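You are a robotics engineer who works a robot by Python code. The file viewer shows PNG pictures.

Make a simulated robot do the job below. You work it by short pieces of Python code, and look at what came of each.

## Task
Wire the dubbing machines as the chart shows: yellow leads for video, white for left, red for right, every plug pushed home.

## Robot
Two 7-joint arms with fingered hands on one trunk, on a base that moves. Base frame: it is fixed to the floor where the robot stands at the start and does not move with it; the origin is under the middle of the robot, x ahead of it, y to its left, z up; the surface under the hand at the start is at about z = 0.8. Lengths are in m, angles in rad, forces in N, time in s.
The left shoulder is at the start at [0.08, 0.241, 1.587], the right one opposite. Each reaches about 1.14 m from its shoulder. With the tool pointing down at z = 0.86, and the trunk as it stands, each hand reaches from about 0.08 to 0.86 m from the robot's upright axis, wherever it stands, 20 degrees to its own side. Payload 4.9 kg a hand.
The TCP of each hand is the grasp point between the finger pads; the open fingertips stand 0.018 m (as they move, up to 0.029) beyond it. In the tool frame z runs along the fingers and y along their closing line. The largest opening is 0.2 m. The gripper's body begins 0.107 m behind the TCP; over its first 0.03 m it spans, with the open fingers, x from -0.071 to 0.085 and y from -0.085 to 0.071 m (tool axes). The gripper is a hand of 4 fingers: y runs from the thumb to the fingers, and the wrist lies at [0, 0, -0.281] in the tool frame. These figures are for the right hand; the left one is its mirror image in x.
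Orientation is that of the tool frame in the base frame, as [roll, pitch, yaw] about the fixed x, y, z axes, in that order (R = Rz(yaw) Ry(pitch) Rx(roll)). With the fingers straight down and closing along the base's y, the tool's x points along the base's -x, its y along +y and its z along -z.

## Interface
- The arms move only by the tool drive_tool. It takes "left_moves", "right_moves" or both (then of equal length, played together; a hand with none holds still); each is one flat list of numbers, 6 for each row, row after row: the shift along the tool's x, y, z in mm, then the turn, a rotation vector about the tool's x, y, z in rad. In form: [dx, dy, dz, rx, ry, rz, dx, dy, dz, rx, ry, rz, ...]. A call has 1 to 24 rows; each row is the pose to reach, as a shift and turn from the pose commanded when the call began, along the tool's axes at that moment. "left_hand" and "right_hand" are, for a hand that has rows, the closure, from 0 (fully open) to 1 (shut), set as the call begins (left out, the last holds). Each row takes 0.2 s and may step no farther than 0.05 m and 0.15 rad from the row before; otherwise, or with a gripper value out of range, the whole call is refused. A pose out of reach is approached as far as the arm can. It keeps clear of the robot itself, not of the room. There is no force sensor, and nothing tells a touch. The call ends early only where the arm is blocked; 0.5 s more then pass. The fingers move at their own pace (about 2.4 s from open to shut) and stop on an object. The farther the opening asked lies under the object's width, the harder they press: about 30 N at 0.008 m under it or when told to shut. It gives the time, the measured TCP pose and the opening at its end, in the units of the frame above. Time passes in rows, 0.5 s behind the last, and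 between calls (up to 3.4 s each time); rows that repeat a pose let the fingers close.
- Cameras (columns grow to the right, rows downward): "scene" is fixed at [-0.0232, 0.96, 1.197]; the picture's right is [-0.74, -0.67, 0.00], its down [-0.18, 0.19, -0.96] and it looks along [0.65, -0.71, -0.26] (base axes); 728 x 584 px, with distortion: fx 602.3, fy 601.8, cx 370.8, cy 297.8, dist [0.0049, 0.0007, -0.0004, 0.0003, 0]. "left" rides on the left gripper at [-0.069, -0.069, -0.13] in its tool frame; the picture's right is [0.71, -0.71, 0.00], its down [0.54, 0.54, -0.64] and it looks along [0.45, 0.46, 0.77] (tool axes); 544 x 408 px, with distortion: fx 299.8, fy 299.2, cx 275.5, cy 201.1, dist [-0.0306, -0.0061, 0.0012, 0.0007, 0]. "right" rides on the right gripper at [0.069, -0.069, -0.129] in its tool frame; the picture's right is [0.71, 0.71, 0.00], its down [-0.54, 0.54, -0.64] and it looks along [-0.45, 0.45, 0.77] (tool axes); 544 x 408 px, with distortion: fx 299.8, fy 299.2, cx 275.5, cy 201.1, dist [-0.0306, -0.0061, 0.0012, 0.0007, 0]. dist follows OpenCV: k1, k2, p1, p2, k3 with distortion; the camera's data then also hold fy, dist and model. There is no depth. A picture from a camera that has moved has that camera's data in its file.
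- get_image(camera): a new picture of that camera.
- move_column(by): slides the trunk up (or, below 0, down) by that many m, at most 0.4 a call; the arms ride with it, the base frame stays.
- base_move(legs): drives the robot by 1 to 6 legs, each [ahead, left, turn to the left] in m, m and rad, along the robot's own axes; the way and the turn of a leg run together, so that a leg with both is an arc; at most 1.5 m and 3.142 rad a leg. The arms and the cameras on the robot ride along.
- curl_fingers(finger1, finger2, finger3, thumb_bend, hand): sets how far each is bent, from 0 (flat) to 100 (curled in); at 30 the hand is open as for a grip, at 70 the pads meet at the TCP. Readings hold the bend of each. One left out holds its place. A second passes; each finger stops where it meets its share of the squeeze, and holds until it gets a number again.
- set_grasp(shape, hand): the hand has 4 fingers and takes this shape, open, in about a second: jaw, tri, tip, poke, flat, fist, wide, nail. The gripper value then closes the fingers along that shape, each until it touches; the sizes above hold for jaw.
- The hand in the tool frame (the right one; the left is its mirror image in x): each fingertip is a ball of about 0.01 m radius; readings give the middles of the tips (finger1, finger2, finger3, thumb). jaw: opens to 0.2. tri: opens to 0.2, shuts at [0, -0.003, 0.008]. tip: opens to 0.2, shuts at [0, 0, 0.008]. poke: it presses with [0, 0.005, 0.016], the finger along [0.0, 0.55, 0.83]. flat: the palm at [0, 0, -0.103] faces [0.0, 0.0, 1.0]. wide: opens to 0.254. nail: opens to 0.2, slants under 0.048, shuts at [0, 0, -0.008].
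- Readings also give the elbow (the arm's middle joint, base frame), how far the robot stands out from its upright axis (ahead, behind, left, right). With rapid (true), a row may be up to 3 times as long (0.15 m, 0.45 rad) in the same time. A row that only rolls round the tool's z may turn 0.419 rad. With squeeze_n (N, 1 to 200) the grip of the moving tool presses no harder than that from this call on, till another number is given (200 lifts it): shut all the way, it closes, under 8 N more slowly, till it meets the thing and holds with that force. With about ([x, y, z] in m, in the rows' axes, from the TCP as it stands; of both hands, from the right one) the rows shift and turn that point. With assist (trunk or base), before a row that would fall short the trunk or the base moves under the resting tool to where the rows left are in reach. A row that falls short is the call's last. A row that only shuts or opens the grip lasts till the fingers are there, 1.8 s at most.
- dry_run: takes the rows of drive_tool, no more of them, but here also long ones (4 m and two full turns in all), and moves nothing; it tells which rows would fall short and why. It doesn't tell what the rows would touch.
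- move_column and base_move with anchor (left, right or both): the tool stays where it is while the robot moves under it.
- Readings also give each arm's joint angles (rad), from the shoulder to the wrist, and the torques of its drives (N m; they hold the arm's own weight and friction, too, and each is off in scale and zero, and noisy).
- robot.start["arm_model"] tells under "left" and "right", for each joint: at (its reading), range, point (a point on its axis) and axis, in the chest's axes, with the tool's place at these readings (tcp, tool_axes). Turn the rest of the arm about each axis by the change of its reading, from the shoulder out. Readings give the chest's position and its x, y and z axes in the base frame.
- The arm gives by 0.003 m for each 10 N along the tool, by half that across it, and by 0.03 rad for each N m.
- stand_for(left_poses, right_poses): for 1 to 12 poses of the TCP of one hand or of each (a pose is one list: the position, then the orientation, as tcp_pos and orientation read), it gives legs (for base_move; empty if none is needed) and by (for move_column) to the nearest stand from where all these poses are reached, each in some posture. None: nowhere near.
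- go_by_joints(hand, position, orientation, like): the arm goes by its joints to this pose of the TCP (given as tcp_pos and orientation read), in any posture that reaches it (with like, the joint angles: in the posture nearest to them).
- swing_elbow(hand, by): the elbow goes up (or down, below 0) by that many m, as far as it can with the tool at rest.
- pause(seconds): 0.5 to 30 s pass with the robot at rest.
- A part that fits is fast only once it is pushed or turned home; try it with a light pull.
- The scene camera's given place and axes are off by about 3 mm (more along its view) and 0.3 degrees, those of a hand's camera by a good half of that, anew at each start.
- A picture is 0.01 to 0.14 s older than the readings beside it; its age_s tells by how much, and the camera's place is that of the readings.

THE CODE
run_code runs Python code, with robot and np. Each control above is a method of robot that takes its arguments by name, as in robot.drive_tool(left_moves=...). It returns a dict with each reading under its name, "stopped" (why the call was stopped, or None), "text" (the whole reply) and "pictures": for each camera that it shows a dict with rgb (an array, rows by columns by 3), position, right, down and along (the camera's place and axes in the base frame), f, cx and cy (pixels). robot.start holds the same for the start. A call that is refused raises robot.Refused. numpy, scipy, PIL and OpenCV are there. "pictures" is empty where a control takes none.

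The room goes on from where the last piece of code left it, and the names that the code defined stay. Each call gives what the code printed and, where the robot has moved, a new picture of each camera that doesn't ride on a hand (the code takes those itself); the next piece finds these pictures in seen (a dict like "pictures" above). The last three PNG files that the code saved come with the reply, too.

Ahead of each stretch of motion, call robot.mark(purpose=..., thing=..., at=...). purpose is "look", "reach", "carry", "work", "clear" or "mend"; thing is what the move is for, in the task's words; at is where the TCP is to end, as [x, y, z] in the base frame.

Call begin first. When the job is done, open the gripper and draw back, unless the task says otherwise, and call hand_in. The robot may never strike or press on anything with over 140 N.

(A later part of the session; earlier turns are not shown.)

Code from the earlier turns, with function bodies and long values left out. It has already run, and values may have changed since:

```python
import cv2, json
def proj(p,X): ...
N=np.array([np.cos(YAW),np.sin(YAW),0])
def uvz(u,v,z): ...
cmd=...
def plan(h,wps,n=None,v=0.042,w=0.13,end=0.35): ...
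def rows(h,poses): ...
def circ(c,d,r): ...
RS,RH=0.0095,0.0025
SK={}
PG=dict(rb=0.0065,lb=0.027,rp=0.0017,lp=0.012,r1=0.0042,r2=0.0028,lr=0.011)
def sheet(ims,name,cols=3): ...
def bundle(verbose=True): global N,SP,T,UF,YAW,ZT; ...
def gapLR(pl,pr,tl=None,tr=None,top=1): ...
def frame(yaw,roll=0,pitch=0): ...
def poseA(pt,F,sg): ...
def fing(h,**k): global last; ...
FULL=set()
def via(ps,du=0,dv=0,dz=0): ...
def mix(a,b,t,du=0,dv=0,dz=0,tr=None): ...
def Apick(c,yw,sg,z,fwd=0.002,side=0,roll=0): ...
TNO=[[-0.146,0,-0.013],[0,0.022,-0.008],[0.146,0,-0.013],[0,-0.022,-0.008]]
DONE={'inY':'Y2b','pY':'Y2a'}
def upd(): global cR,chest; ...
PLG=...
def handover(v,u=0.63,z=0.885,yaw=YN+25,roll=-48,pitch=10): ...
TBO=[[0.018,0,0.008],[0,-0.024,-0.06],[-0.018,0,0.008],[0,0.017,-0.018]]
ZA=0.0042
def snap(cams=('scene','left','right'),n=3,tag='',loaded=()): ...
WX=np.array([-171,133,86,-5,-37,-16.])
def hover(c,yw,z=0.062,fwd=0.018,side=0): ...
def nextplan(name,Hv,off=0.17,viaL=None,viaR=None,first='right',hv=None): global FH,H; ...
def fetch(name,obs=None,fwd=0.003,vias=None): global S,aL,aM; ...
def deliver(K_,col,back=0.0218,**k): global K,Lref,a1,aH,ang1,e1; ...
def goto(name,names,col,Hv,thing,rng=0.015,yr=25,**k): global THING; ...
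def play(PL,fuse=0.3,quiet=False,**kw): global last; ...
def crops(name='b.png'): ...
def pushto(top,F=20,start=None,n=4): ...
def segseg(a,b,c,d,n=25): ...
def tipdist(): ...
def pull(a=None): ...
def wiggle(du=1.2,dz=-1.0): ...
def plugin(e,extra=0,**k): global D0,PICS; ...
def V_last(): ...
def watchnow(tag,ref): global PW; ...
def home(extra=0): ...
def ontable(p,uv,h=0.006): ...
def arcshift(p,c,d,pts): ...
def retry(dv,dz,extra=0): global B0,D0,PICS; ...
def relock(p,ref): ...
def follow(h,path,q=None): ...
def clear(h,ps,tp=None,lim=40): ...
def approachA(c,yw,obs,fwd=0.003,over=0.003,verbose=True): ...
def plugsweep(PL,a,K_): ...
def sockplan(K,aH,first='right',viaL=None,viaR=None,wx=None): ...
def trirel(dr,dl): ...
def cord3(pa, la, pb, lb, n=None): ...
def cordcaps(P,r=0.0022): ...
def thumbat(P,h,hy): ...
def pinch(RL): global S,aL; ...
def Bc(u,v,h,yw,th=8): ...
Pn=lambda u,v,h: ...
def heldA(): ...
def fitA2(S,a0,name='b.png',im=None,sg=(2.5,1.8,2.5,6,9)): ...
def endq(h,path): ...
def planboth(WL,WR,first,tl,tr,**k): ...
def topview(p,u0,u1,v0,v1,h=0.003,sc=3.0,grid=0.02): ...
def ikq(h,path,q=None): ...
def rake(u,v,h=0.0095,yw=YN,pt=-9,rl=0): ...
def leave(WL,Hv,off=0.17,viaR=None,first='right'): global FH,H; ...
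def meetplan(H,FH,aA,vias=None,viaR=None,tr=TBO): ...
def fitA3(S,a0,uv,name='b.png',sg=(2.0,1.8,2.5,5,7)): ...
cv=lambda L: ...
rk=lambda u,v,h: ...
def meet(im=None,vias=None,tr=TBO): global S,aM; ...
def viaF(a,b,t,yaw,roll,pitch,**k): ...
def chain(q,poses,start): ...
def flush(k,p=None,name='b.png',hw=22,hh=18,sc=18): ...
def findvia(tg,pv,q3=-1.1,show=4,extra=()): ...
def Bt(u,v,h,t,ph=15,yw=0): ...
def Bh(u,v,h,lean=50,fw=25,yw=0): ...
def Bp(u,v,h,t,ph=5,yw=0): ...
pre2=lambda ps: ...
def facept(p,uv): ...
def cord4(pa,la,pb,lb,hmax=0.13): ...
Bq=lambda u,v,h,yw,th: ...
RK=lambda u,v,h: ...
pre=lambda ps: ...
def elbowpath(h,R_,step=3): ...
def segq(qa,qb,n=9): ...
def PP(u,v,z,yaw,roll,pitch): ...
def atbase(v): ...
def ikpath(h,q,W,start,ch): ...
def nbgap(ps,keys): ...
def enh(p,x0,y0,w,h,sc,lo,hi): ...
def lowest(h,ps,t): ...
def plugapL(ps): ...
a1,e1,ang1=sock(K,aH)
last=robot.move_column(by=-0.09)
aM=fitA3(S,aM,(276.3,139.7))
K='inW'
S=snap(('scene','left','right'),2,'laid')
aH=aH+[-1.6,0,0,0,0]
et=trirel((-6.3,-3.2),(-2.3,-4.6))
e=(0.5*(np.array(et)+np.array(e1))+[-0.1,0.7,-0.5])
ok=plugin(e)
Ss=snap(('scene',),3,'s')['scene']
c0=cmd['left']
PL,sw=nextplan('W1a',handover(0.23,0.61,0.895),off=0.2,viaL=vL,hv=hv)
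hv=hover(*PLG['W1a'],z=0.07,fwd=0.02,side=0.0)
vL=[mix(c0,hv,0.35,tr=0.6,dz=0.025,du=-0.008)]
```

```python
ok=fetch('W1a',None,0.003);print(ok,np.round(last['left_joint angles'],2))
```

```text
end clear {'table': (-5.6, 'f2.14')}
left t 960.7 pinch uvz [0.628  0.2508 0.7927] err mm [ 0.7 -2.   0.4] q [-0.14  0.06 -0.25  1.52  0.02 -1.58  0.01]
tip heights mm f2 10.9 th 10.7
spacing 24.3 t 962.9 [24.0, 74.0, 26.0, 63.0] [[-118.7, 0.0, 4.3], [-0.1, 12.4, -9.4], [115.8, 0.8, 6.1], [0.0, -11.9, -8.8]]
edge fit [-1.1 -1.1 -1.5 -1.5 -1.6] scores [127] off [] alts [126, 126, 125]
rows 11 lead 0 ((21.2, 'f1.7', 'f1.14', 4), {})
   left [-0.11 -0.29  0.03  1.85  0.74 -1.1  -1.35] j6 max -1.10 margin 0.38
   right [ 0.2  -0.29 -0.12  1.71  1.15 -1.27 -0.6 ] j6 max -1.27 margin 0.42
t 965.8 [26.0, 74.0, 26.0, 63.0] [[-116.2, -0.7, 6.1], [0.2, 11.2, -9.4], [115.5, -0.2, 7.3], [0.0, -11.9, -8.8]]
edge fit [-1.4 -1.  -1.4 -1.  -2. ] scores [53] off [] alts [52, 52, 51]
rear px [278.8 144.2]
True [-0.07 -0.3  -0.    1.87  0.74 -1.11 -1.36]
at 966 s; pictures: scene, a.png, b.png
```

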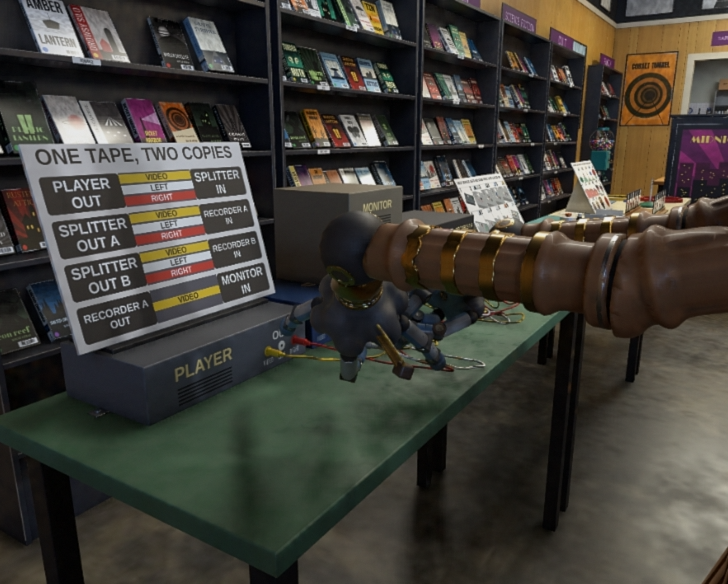

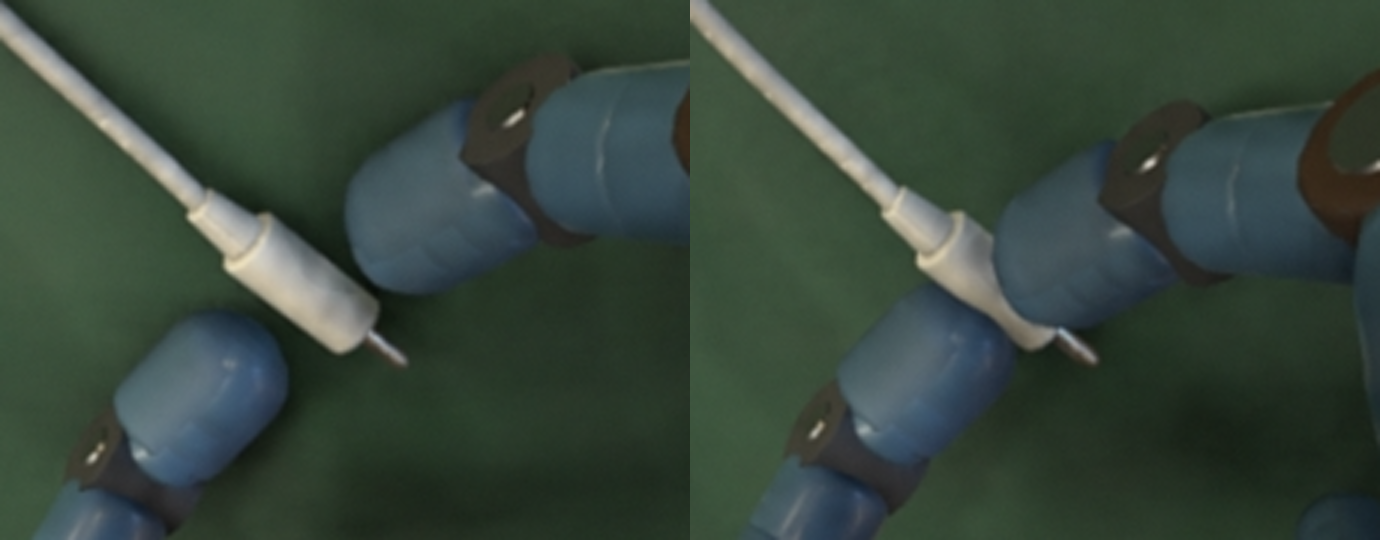

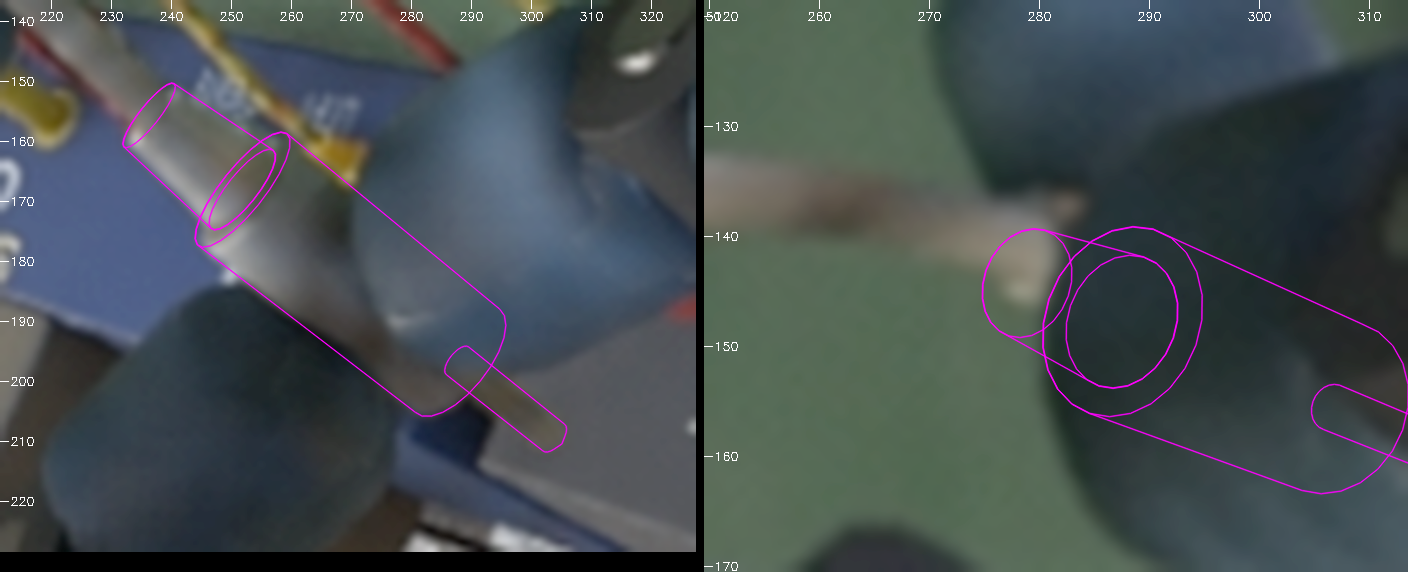

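```python
aM=fitA3(S,aM,(279.8,141.2));print(aM)
ok=deliver('pW','white',wx=WX+np.array([0,6,0,0,0,0]));print(ok,aH)
if ok: crops()
```

```text
edge fit [-1.9 -1.3 -2.2  0.1 -0.1] scores [52] off [] alts [25, 25, 25, 20]
rear px [279.3 141.6]
[-1.8706 -1.326  -2.1618  0.0718 -0.0786]
3 [(3.2, 'f2.13', 'th.14'), (5.6, 'th.14', 'f1.14'), (5.6, 'th.14', 'f3.14')]
right t 968.2 [70.0, 100.0, 70.0, 82.0] [[9.9, 0.2, 8.0], [0.2, -24.5, -60.8], [-9.9, 0.5, 7.7], [0.0, 17.2, -17.9]]
B spacing 19.8
B spacing 19.8
edge fit [33.3  1.  22.7  0.4 -0.2] scores [31, 46] off [[-1.4, -0.5]] alts [88, 87, 83, 83, 79]
rows 10 lead 0 ((25.3, 'f2.13', 'cam', 9), {('left', 'player'): (17.0, 'f3.14', 9), ('right', 'table'): (23.9, 'f1.14', 9)})
   right [ 0.11  0.08 -0.64  1.49 -0.26 -1.06  0.6 ] j6 max -0.99 margin 0.69
   left [ 0.28  0.28 -0.32  1.37  0.71 -1.99 -1.55] j6 max -1.31 margin 0.02
plugs (4.7, 'pR', 'f3.12', 9, 10)
B spacing 19.8
left lock mm [-0.9 -0.5 -0.1] mrad [-0.4  0.6 -1.7] [('pW', [-0.1, -0.1])]
no sockets
edge fit [33.6  1.2 22.4  0.3 -0.4] scores [18, 28] off [[-0.5, -0.3]] alts [45, 44, 44]
pin tip - socket [-4.  -0.1 -1.1] (shift [-0.3 -0.1  0. ] ) yaw, pitch [-0.1 -0.1]
True [33.3176  1.0265 22.7206  0.3647 -0.1861]
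socket px [320.4 187.2] [374.3 281.5] tip px [316.9 185.3] [372.4 278.4]
at 974 s; pictures: scene, a.png, o.png, b.png
```

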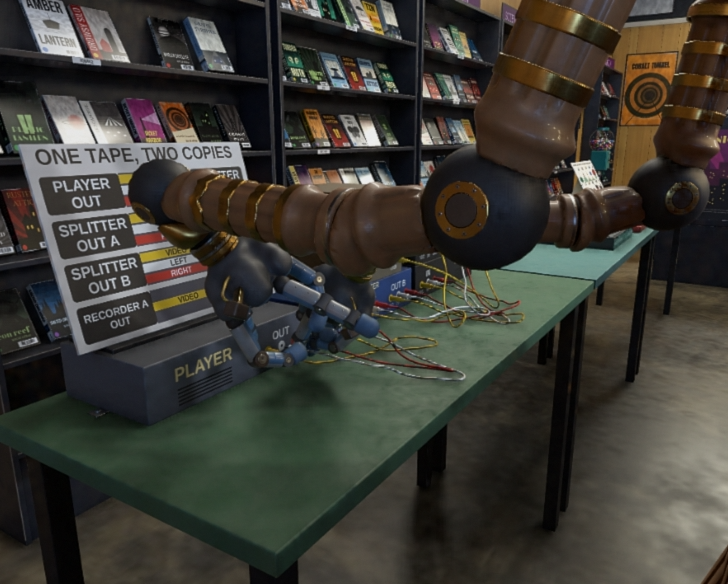

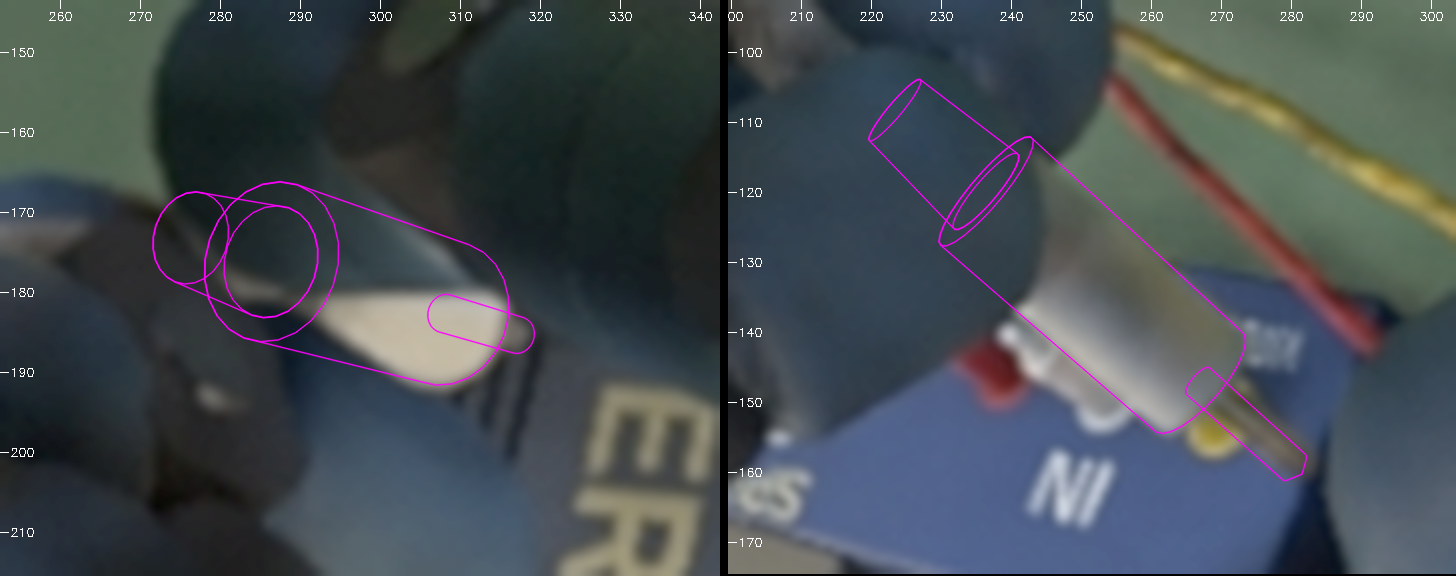

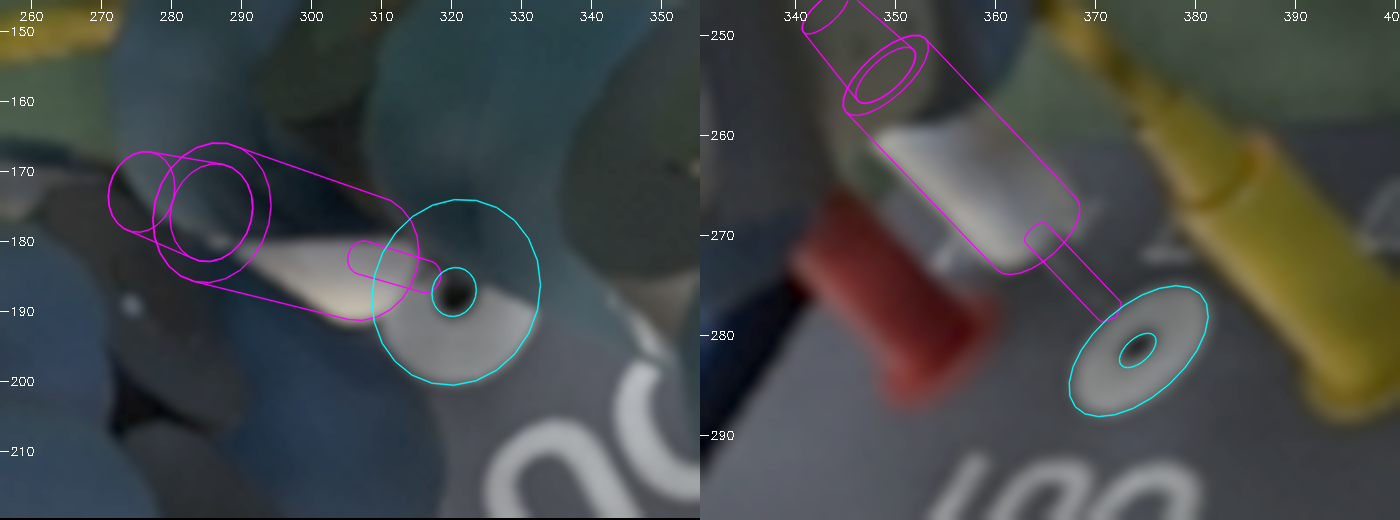

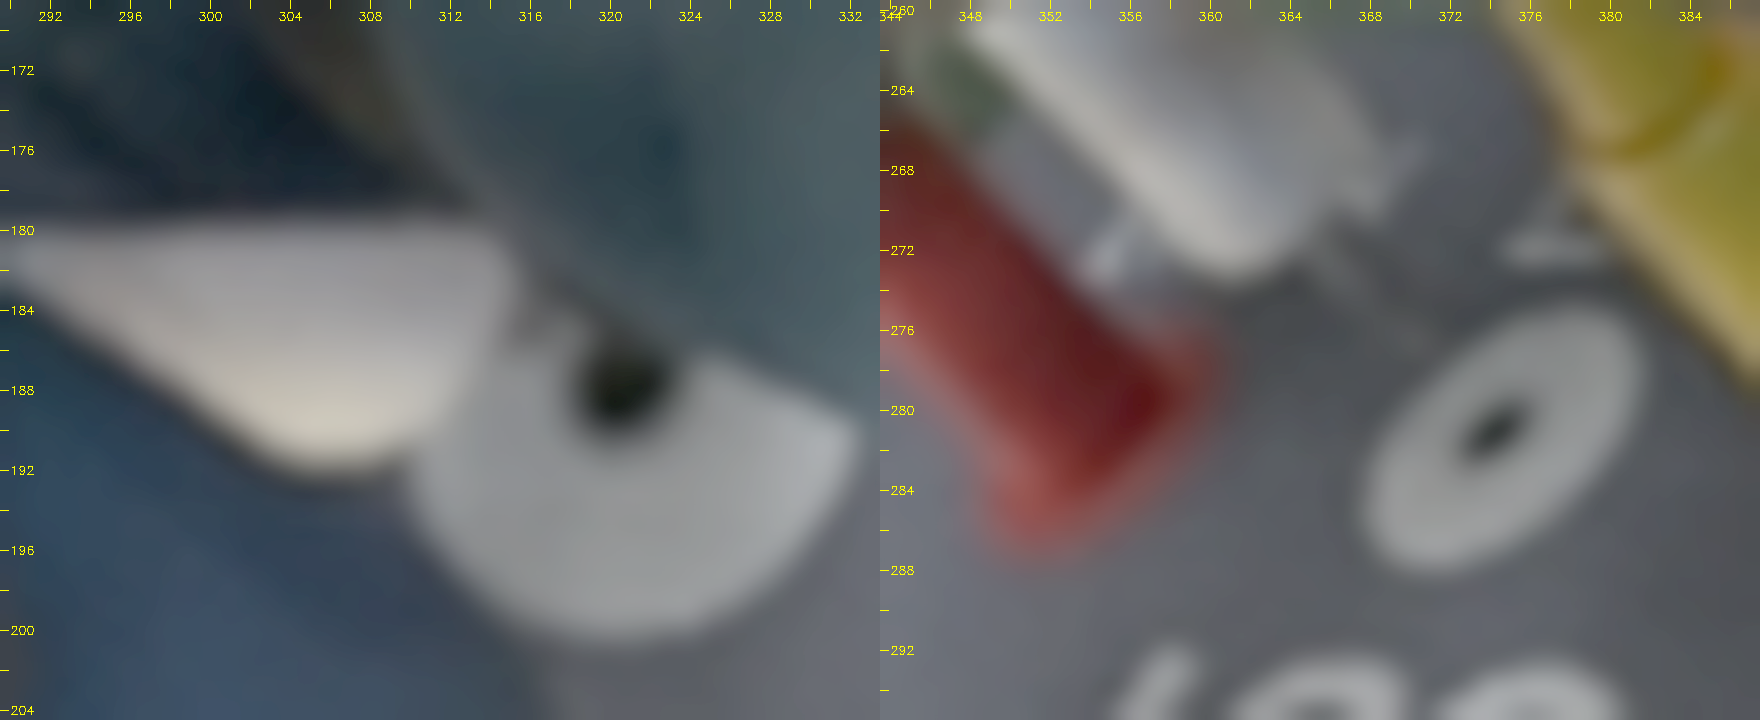

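```python
et=trirel((-3.7,-2.2),(-2.3,-3.9));e=(0.5*(np.array(et)+np.array(e1))+[-0.1,0.8,-0.6]);print(e)
ok=plugin(e);print(ok);flush(K)
```

```text
tip - socket [-5.2  0.3 -0.9] res [-0.  -0.1 -0.1  0.2]
[-4.7004  0.8945 -1.5931]
force [ 0.9 -0.   0.1] tips from socket [-43.9  -1.4   0.5] bent -0.9 apart 19.5
[shift 0.3 -0.2] gap 10.7 yaw 1.4 pitch -2.1 scores [14, 13, 18, 18, 16, 13, 14, 15, 16, 17, 25, 28, 28, 27, 24, 20, 8] hole grey 38
top 30.3 give [-5.7  1.8 -4.1] force [17.5 -1.4  2.9] tips from socket [-29.9  -1.3   0.9] bent -2.9 apart 20.0
[no shift, cc 0.65] [ 0.2869 -0.4841] tips 29.9, home at 33.2
force [-4.9 -2.   5.7] tips from socket [-33.3  -0.7   2.7] bent 7.2 apart 20.7
[shift -0.5 -0.8] HOME, see picture
True
at 978 s; pictures: scene, o.png, b.png
```

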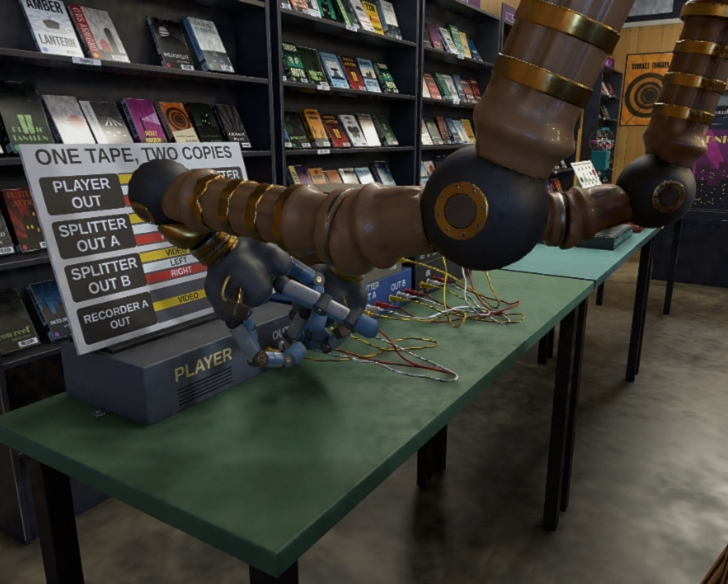

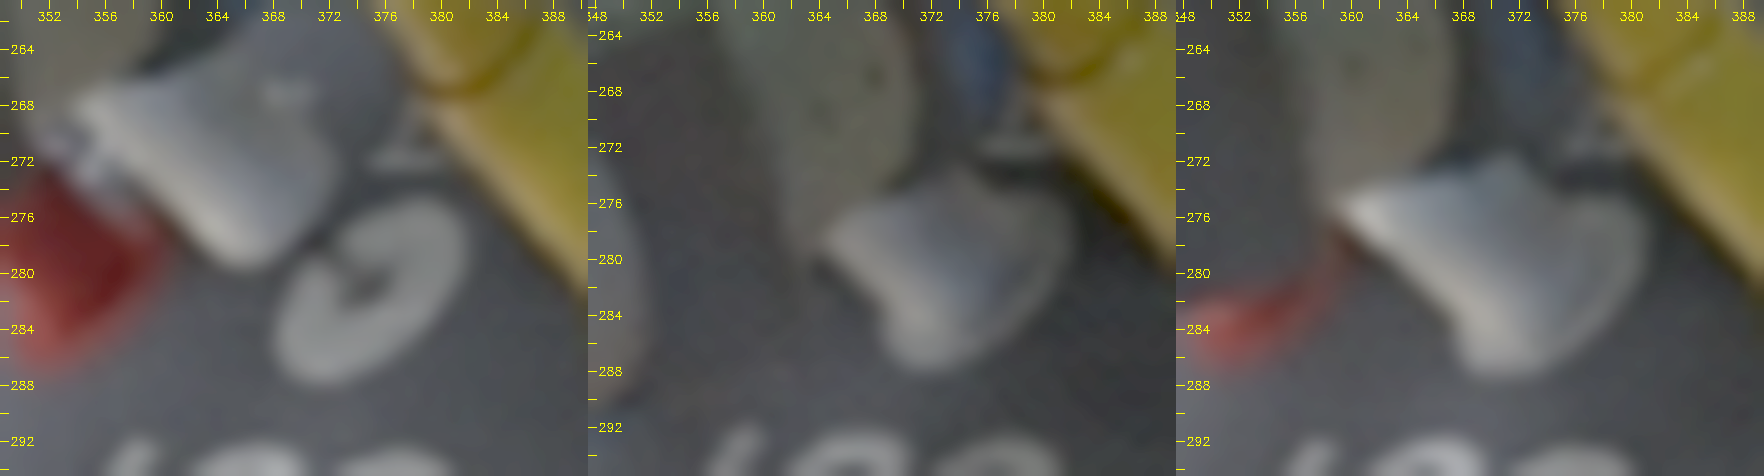

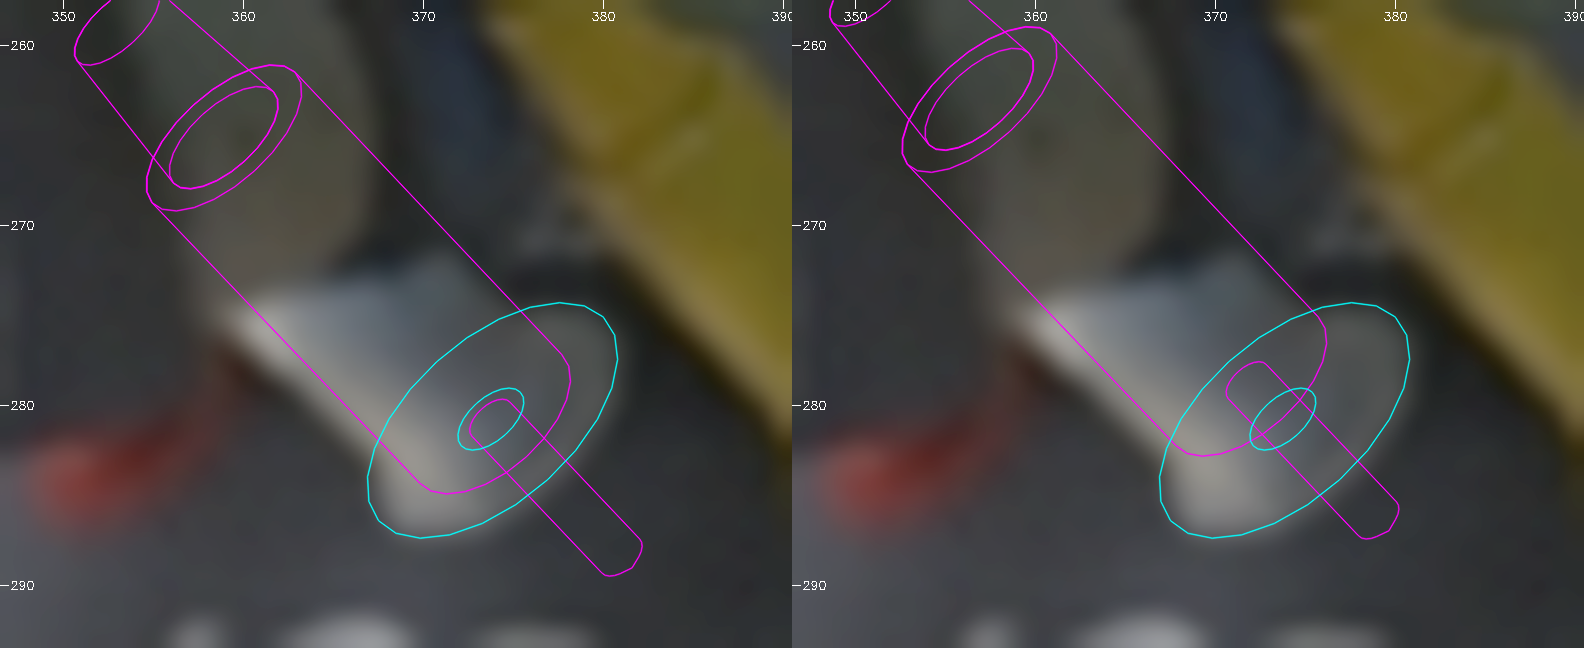

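```python
FULL.add(K);DONE[K]='W1a';upd()
c1=cmd['right'];endR=(uvz(0.56,0.02,1.07),c1[1])
PL,sw=planboth([cmd['left']],[via(c1,du=-0.010,dz=0.016),via(c1,du=-0.055,dv=-0.025,dz=0.075),endR],'right',TNO,TBO,gap=15);print(sw)
assert sw[0][0]>10
robot.mark(purpose='clear',thing='right hand off the last plug',at=[float(x) for x in endR[0]])
fing('right',finger1=67,finger3=67)
play({'right':PL['right']},fuse=0,quiet=True)
F1=snap(('scene','left','right'),8,'final1')
sheet([(255*(cv2.resize(F1['left']['rgb'][170:330,200:440],None,fx=6,fy=6,interpolation=cv2.INTER_CUBIC)/255.)**0.7).astype(np.uint8)],'a.png')
sheet([cv2.resize(F1[c]['rgb'],None,fx=1.6,fy=1.6,interpolation=cv2.INTER_CUBIC) for c in('left','right')],'b.png',2)
```

```text
rows 9 lead 0 ((17.7, 'f2.10', 'cam', 0), {('left', 'player'): (17.0, 'f3.14', 0)})
   right [ 0.18 -0.45 -0.35  2.5  -0.19 -1.48  0.04] j6 max -1.12 margin 0.07
   left [ 0.31  0.28 -0.35  1.38  0.72 -1.99 -1.54] j6 max -1.99 margin 0.02
((17.7, 'f2.10', 'cam', 0), {('left', 'player'): (17.0, 'f3.14', 0)})
right t 979.4 [67.0, 100.0, 67.0, 83.0] [[16.9, 2.2, 8.2], [0.3, -25.0, -60.1], [-18.1, 1.3, 7.7], [-0.8, 16.7, -17.9]]
at 982 s; pictures: scene, a.png, b.png
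```

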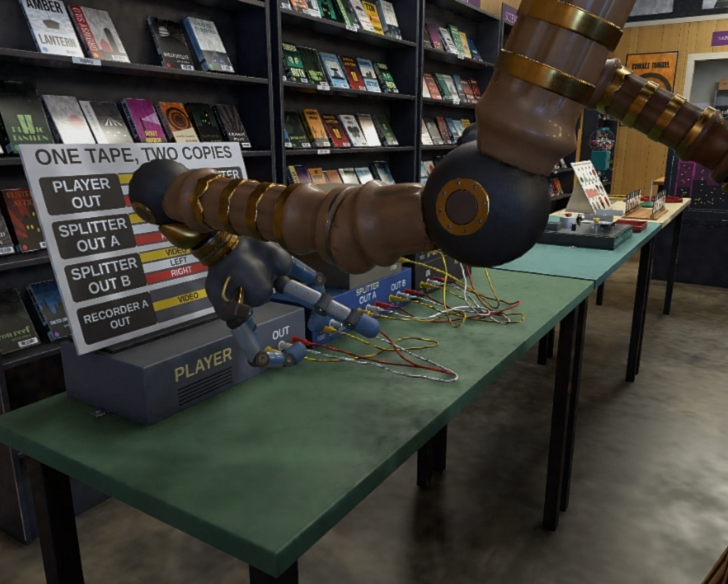

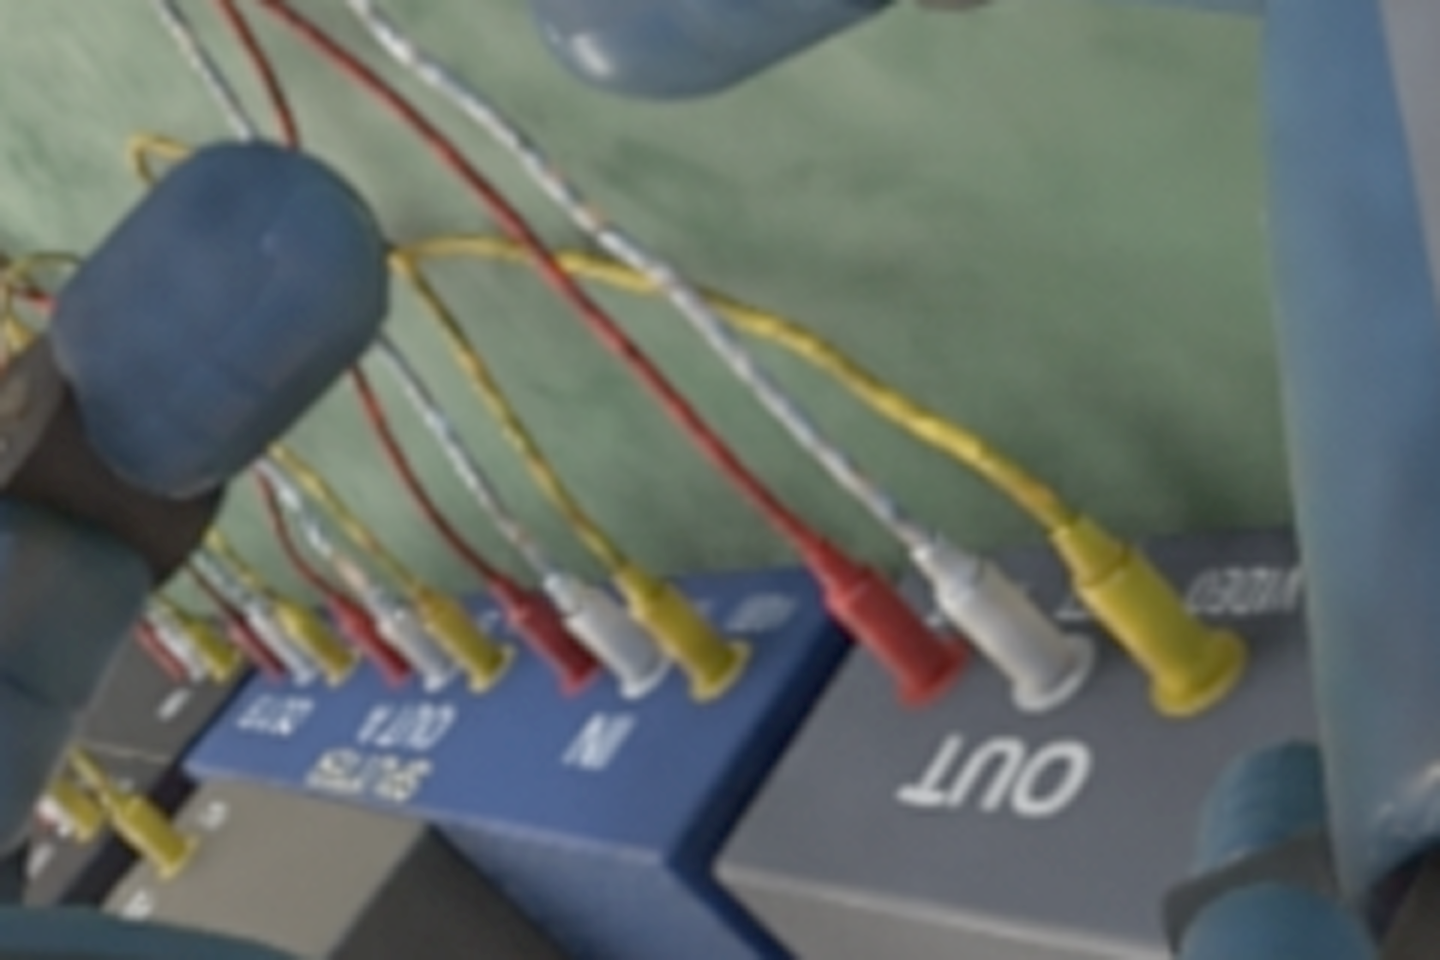

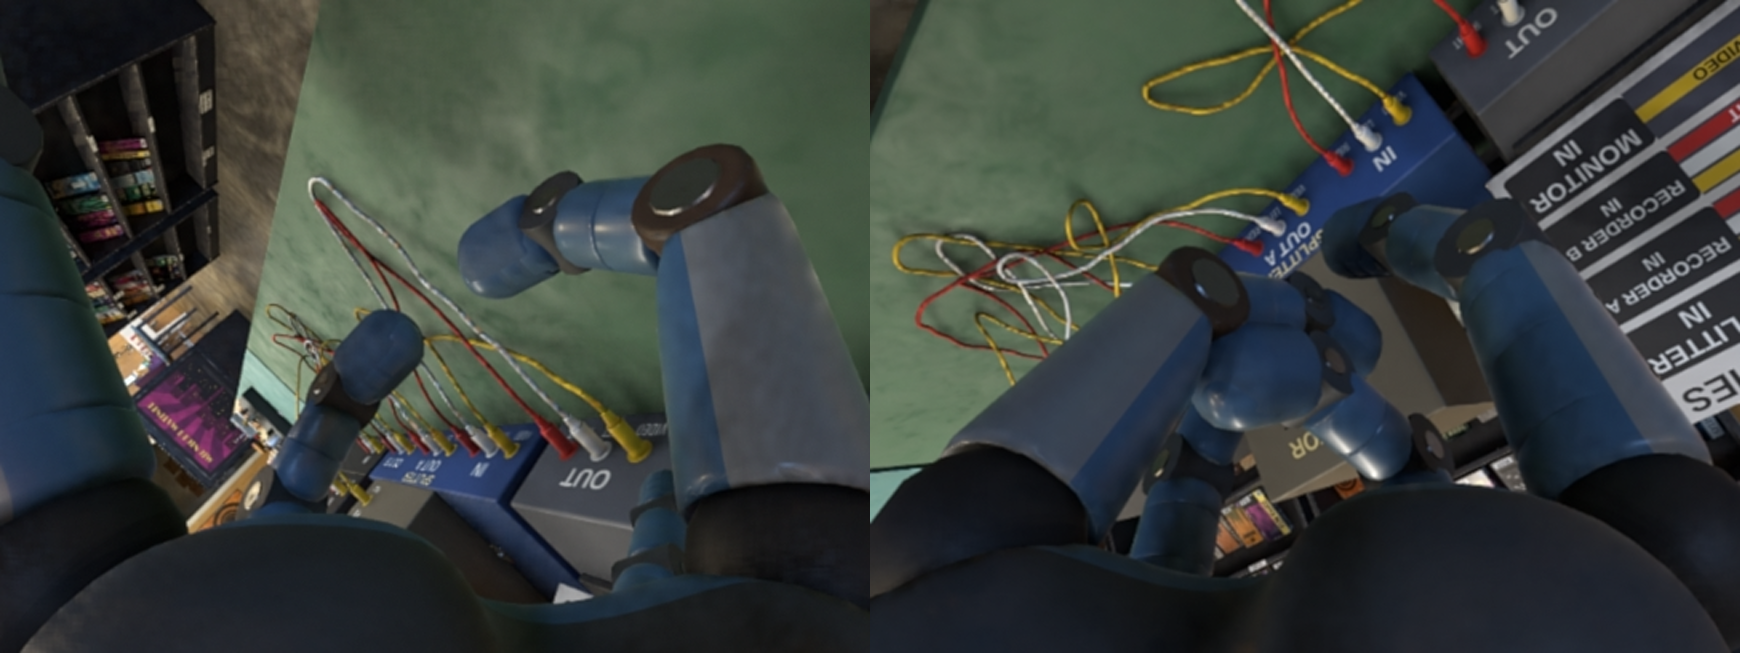

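```python
def ov(p,keys,box,sc,gam=0.7):
    x0,y0,x1,y1=box;im=cv2.resize(p['rgb'][y0:y1,x0:x1],None,fx=sc,fy=sc,interpolation=cv2.INTER_LANCZOS4);im=np.ascontiguousarray((255*(im/255.)**gam).astype(np.uint8))
    def dr(poly,col):
        if np.isfinite(poly).all(): cv2.polylines(im,[np.round(((poly-[x0,y0]+.5)*sc-.5)*16).astype(np.int32)],True,col,1,cv2.LINE_AA,4)
    for k in keys:
        X=np.array(SK[k]);dr(proj(p,circ(X,N,RS)),(0,255,255));dr(proj(p,circ(X-0.026*N,N,0.006)),(255,0,255));dr(proj(p,circ(X-(0.026+PG['lr'])*N,N,PG['r2'])),(255,0,255))
    return im
pL=F1['left']
sheet([ov(pL,list(SK),(275,248,415,300),12)],'a.png');sheet([ov(pL,list(SK),(200,255,292,322),16)],'b.png')
sheet([ov(F1['right'],list(SK),(215,40,350,170),9)],'c.png')
```

```text
at 982 s; pictures: a.png, b.png, c.png
```

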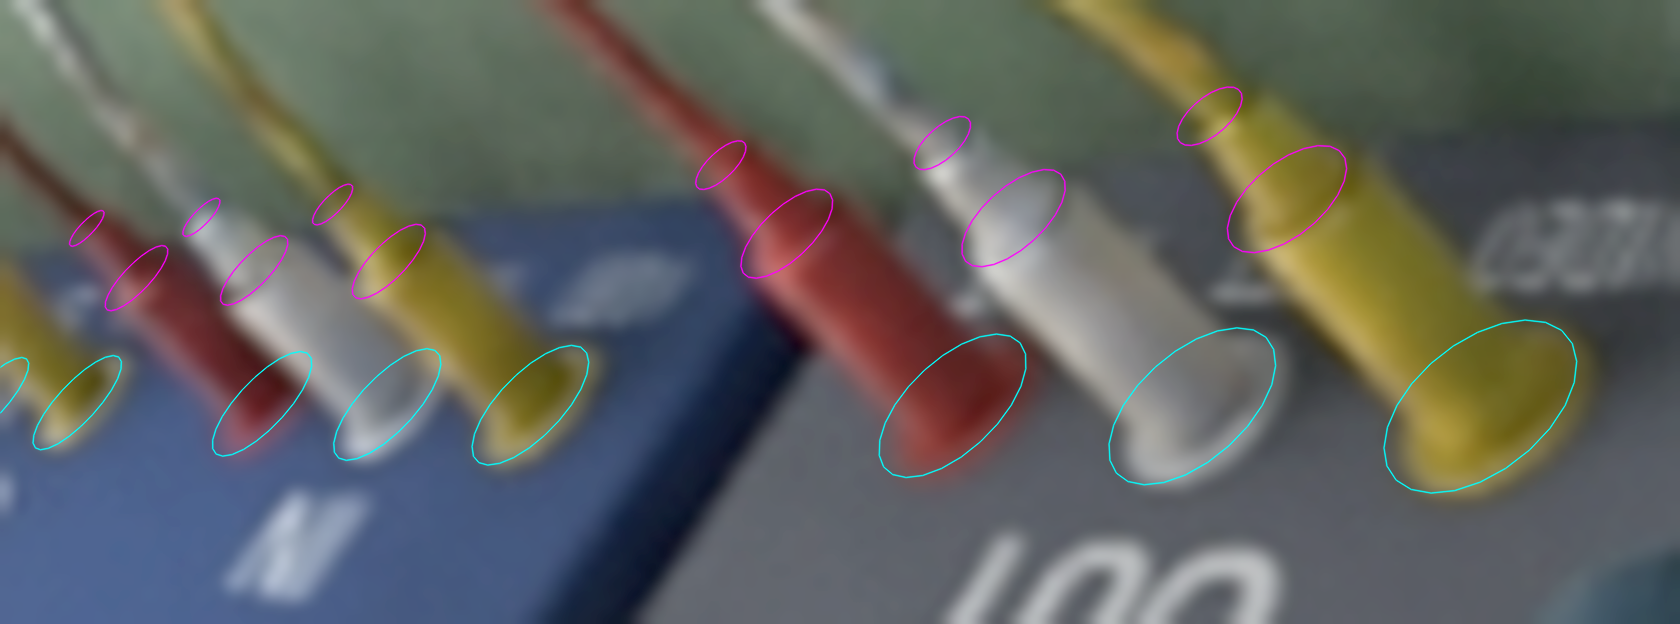

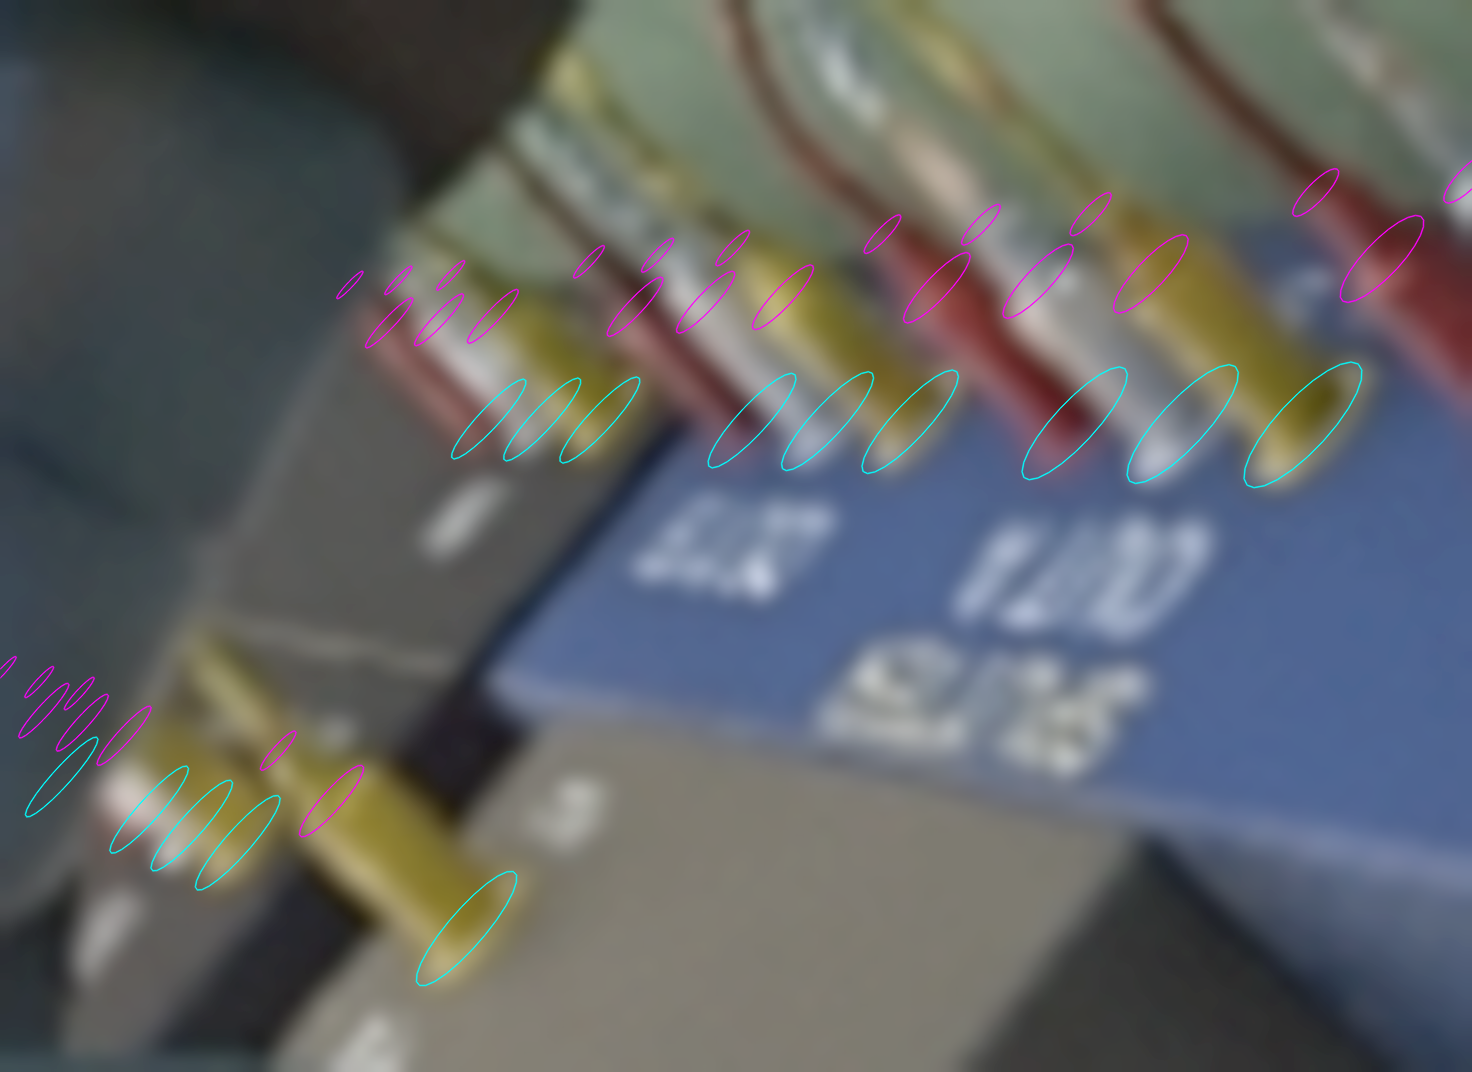

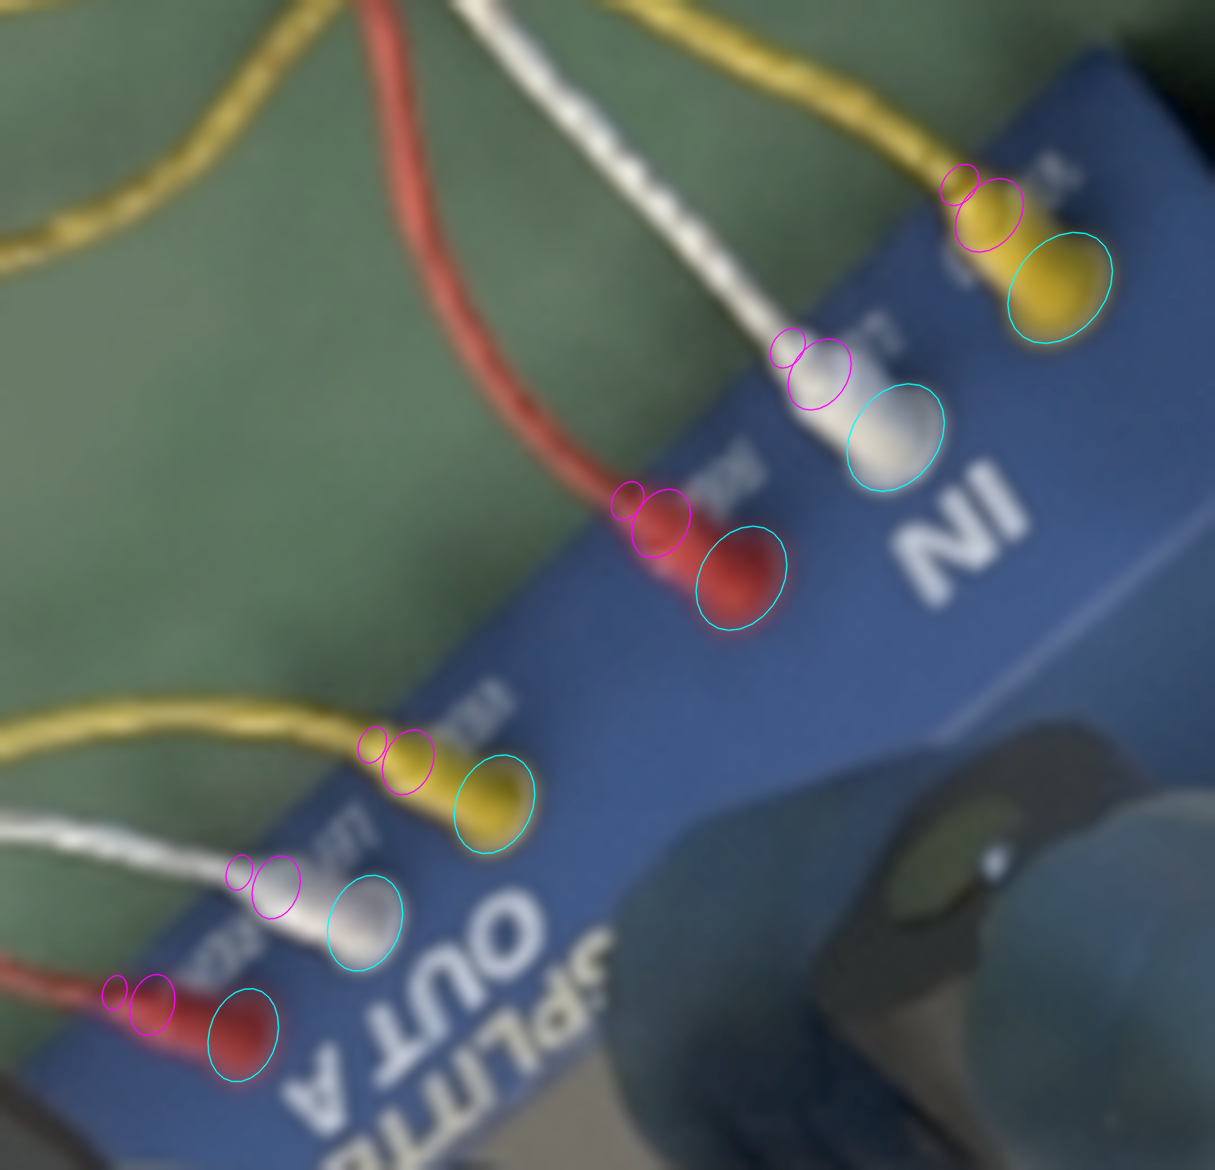

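```python
upd();c0=cmd['left'];endL=(uvz(0.53,0.42,1.04),poseA(np.zeros(3),frame(5,-15,25),1)[1])
v1=mix(c0,endL,0.3,tr=0.5,dz=0.008)
R_=plan('left',[v1,endL],v=0.035,w=0.11);q=elbowpath('left',R_,3)
print(min(min(v[0] for v in clear('left',p,TNO,1e9).values()) for p in R_[1:]),gapLR(endL,cmd['right'],TNO,TBO))
assert 'every row' in robot.dry_run(left_moves=rows('left',R_))['text']
robot.mark(purpose='clear',thing='both hands open and clear of the machines',at=[float(x) for x in endL[0]])
play({'left':R_,'right':[cmd['right']]*len(R_)},fuse=0,quiet=True,left_hand=0,right_hand=0,squeeze_n=200)
print(last['text'][:900])
```

```text
0 [ 0.22  0.23 -0.21  1.48  0.64 -1.99 -1.57] [0.314 0.453 1.139] 0.0
    3 [ 0.27 -0.01 -0.19  1.91  0.48 -1.91 -1.64] [0.214 0.434 1.118] 0.0
    6 [ 0.31 -0.28 -0.1   2.3   0.38 -1.79 -1.8 ] [0.099 0.404 1.124] 0.0
    8 [ 0.33 -0.39 -0.04  2.43  0.39 -1.72 -1.89] [0.053 0.389 1.136] 0.0
42.8 [(252.8, 'f2.4', 'cam')]
clock: 984.5
left_tcp_pos: [0.4488, 0.5035, 1.0408]
left_orientation: [2.882, -0.435, 0.082]
left_width: 0.2003
left_shape: nail
left_bend: [0.0, 30.0, 0.0, 30.0]
left_fingertips: [[-0.1461, -0.0003, -0.0132], [0.0005, 0.1107, 0.0075], [0.1462, -0.0003, -0.0135], [-0.0005, -0.1085, 0.0091]]
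left_joint angles: [0.232, -0.398, 0.037, 2.442, 0.407, -1.703, -1.852]
left_joint torques: [-0.53, 3.97, -1.01, 11.39, 0.81, 0.69, -0.01]
left_elbow: [-0.0237, 0.4086, 1.1365]
right_tcp_pos: [0.5458, 0.1142, 1.0689]
right_orientation: [2.562, 0.004, 1.749]
right_width: 0.0
right_shape: poke
right_bend: [75.0, 75.0, 75.0, 81.0]
right_fingertips: [[0.0335, 0.0001, -0.0387], [-0.0007, 0.0339, -0.0382], [-0.0341, -0.0001, -0.0394], [0.0003, 0.0006, 0.0071]]
right_joint angles: [0.124, -0.445, -0.307, 2.501, -0.19, -1.492, 0.061]
right_joint torques: [-0.63, 1.63, -1.5, 12.39, -0.18, 1.25, 0.03]
right_elb
at 985 s; pictures: scene
```

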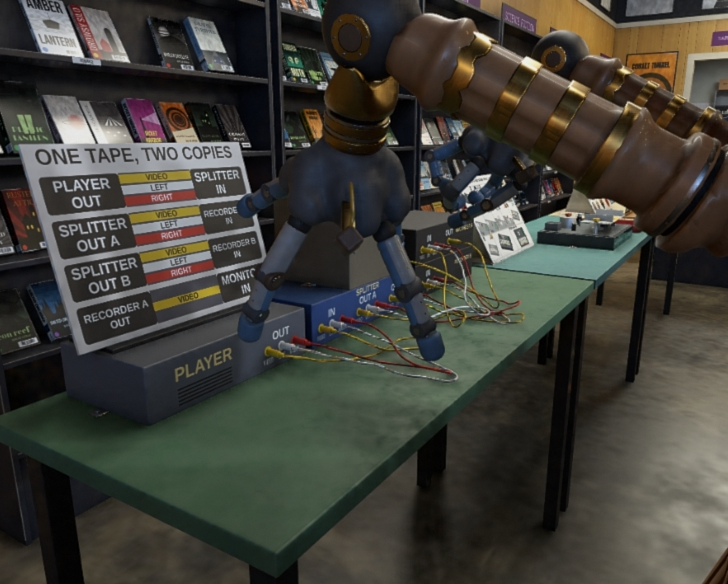

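```python
robot.mark(purpose='clear',thing='right hand open',at=[float(x) for x in cmd['right'][0]])
last=robot.set_grasp(shape='jaw',hand='right');print(last['right_width'],last['right_bend'],last['stopped'])
F2=snap(('scene','left','right'),10,'final2')
sheet([cv2.resize(F2[c]['rgb'],None,fx=1.6,fy=1.6,interpolation=cv2.INTER_CUBIC) for c in('left','right')],'a.png',2)
P_=np.array([proj(F2['right'],np.array(SK[k])) for k in('bY','bR','RBY','RBR','RAY','RAR','mon','RAo')]);print(np.round(P_))
x0,y0=np.floor(P_.min(0)-[28,22]).astype(int);x1,y1=np.ceil(P_.max(0)+[14,14]).astype(int)
sheet([ov(F2['right'],list(SK),(x0,y0,x1,y1),int(1300/max(x1-x0,y1-y0)))],'b.png')
sheet([ov(F2['scene'],list(SK),(380,228,470,310),14)],'c.png')
```

```text
0.19 [32.0, 32.0, 32.0, 32.0] None
[[220. 174.]
 [198. 195.]
 [175. 216.]
 [158. 232.]
 [187. 254.]
 [167. 269.]
 [232. 217.]
 [148. 285.]]
at 986 s; pictures: scene, a.png, b.png, c.png
```

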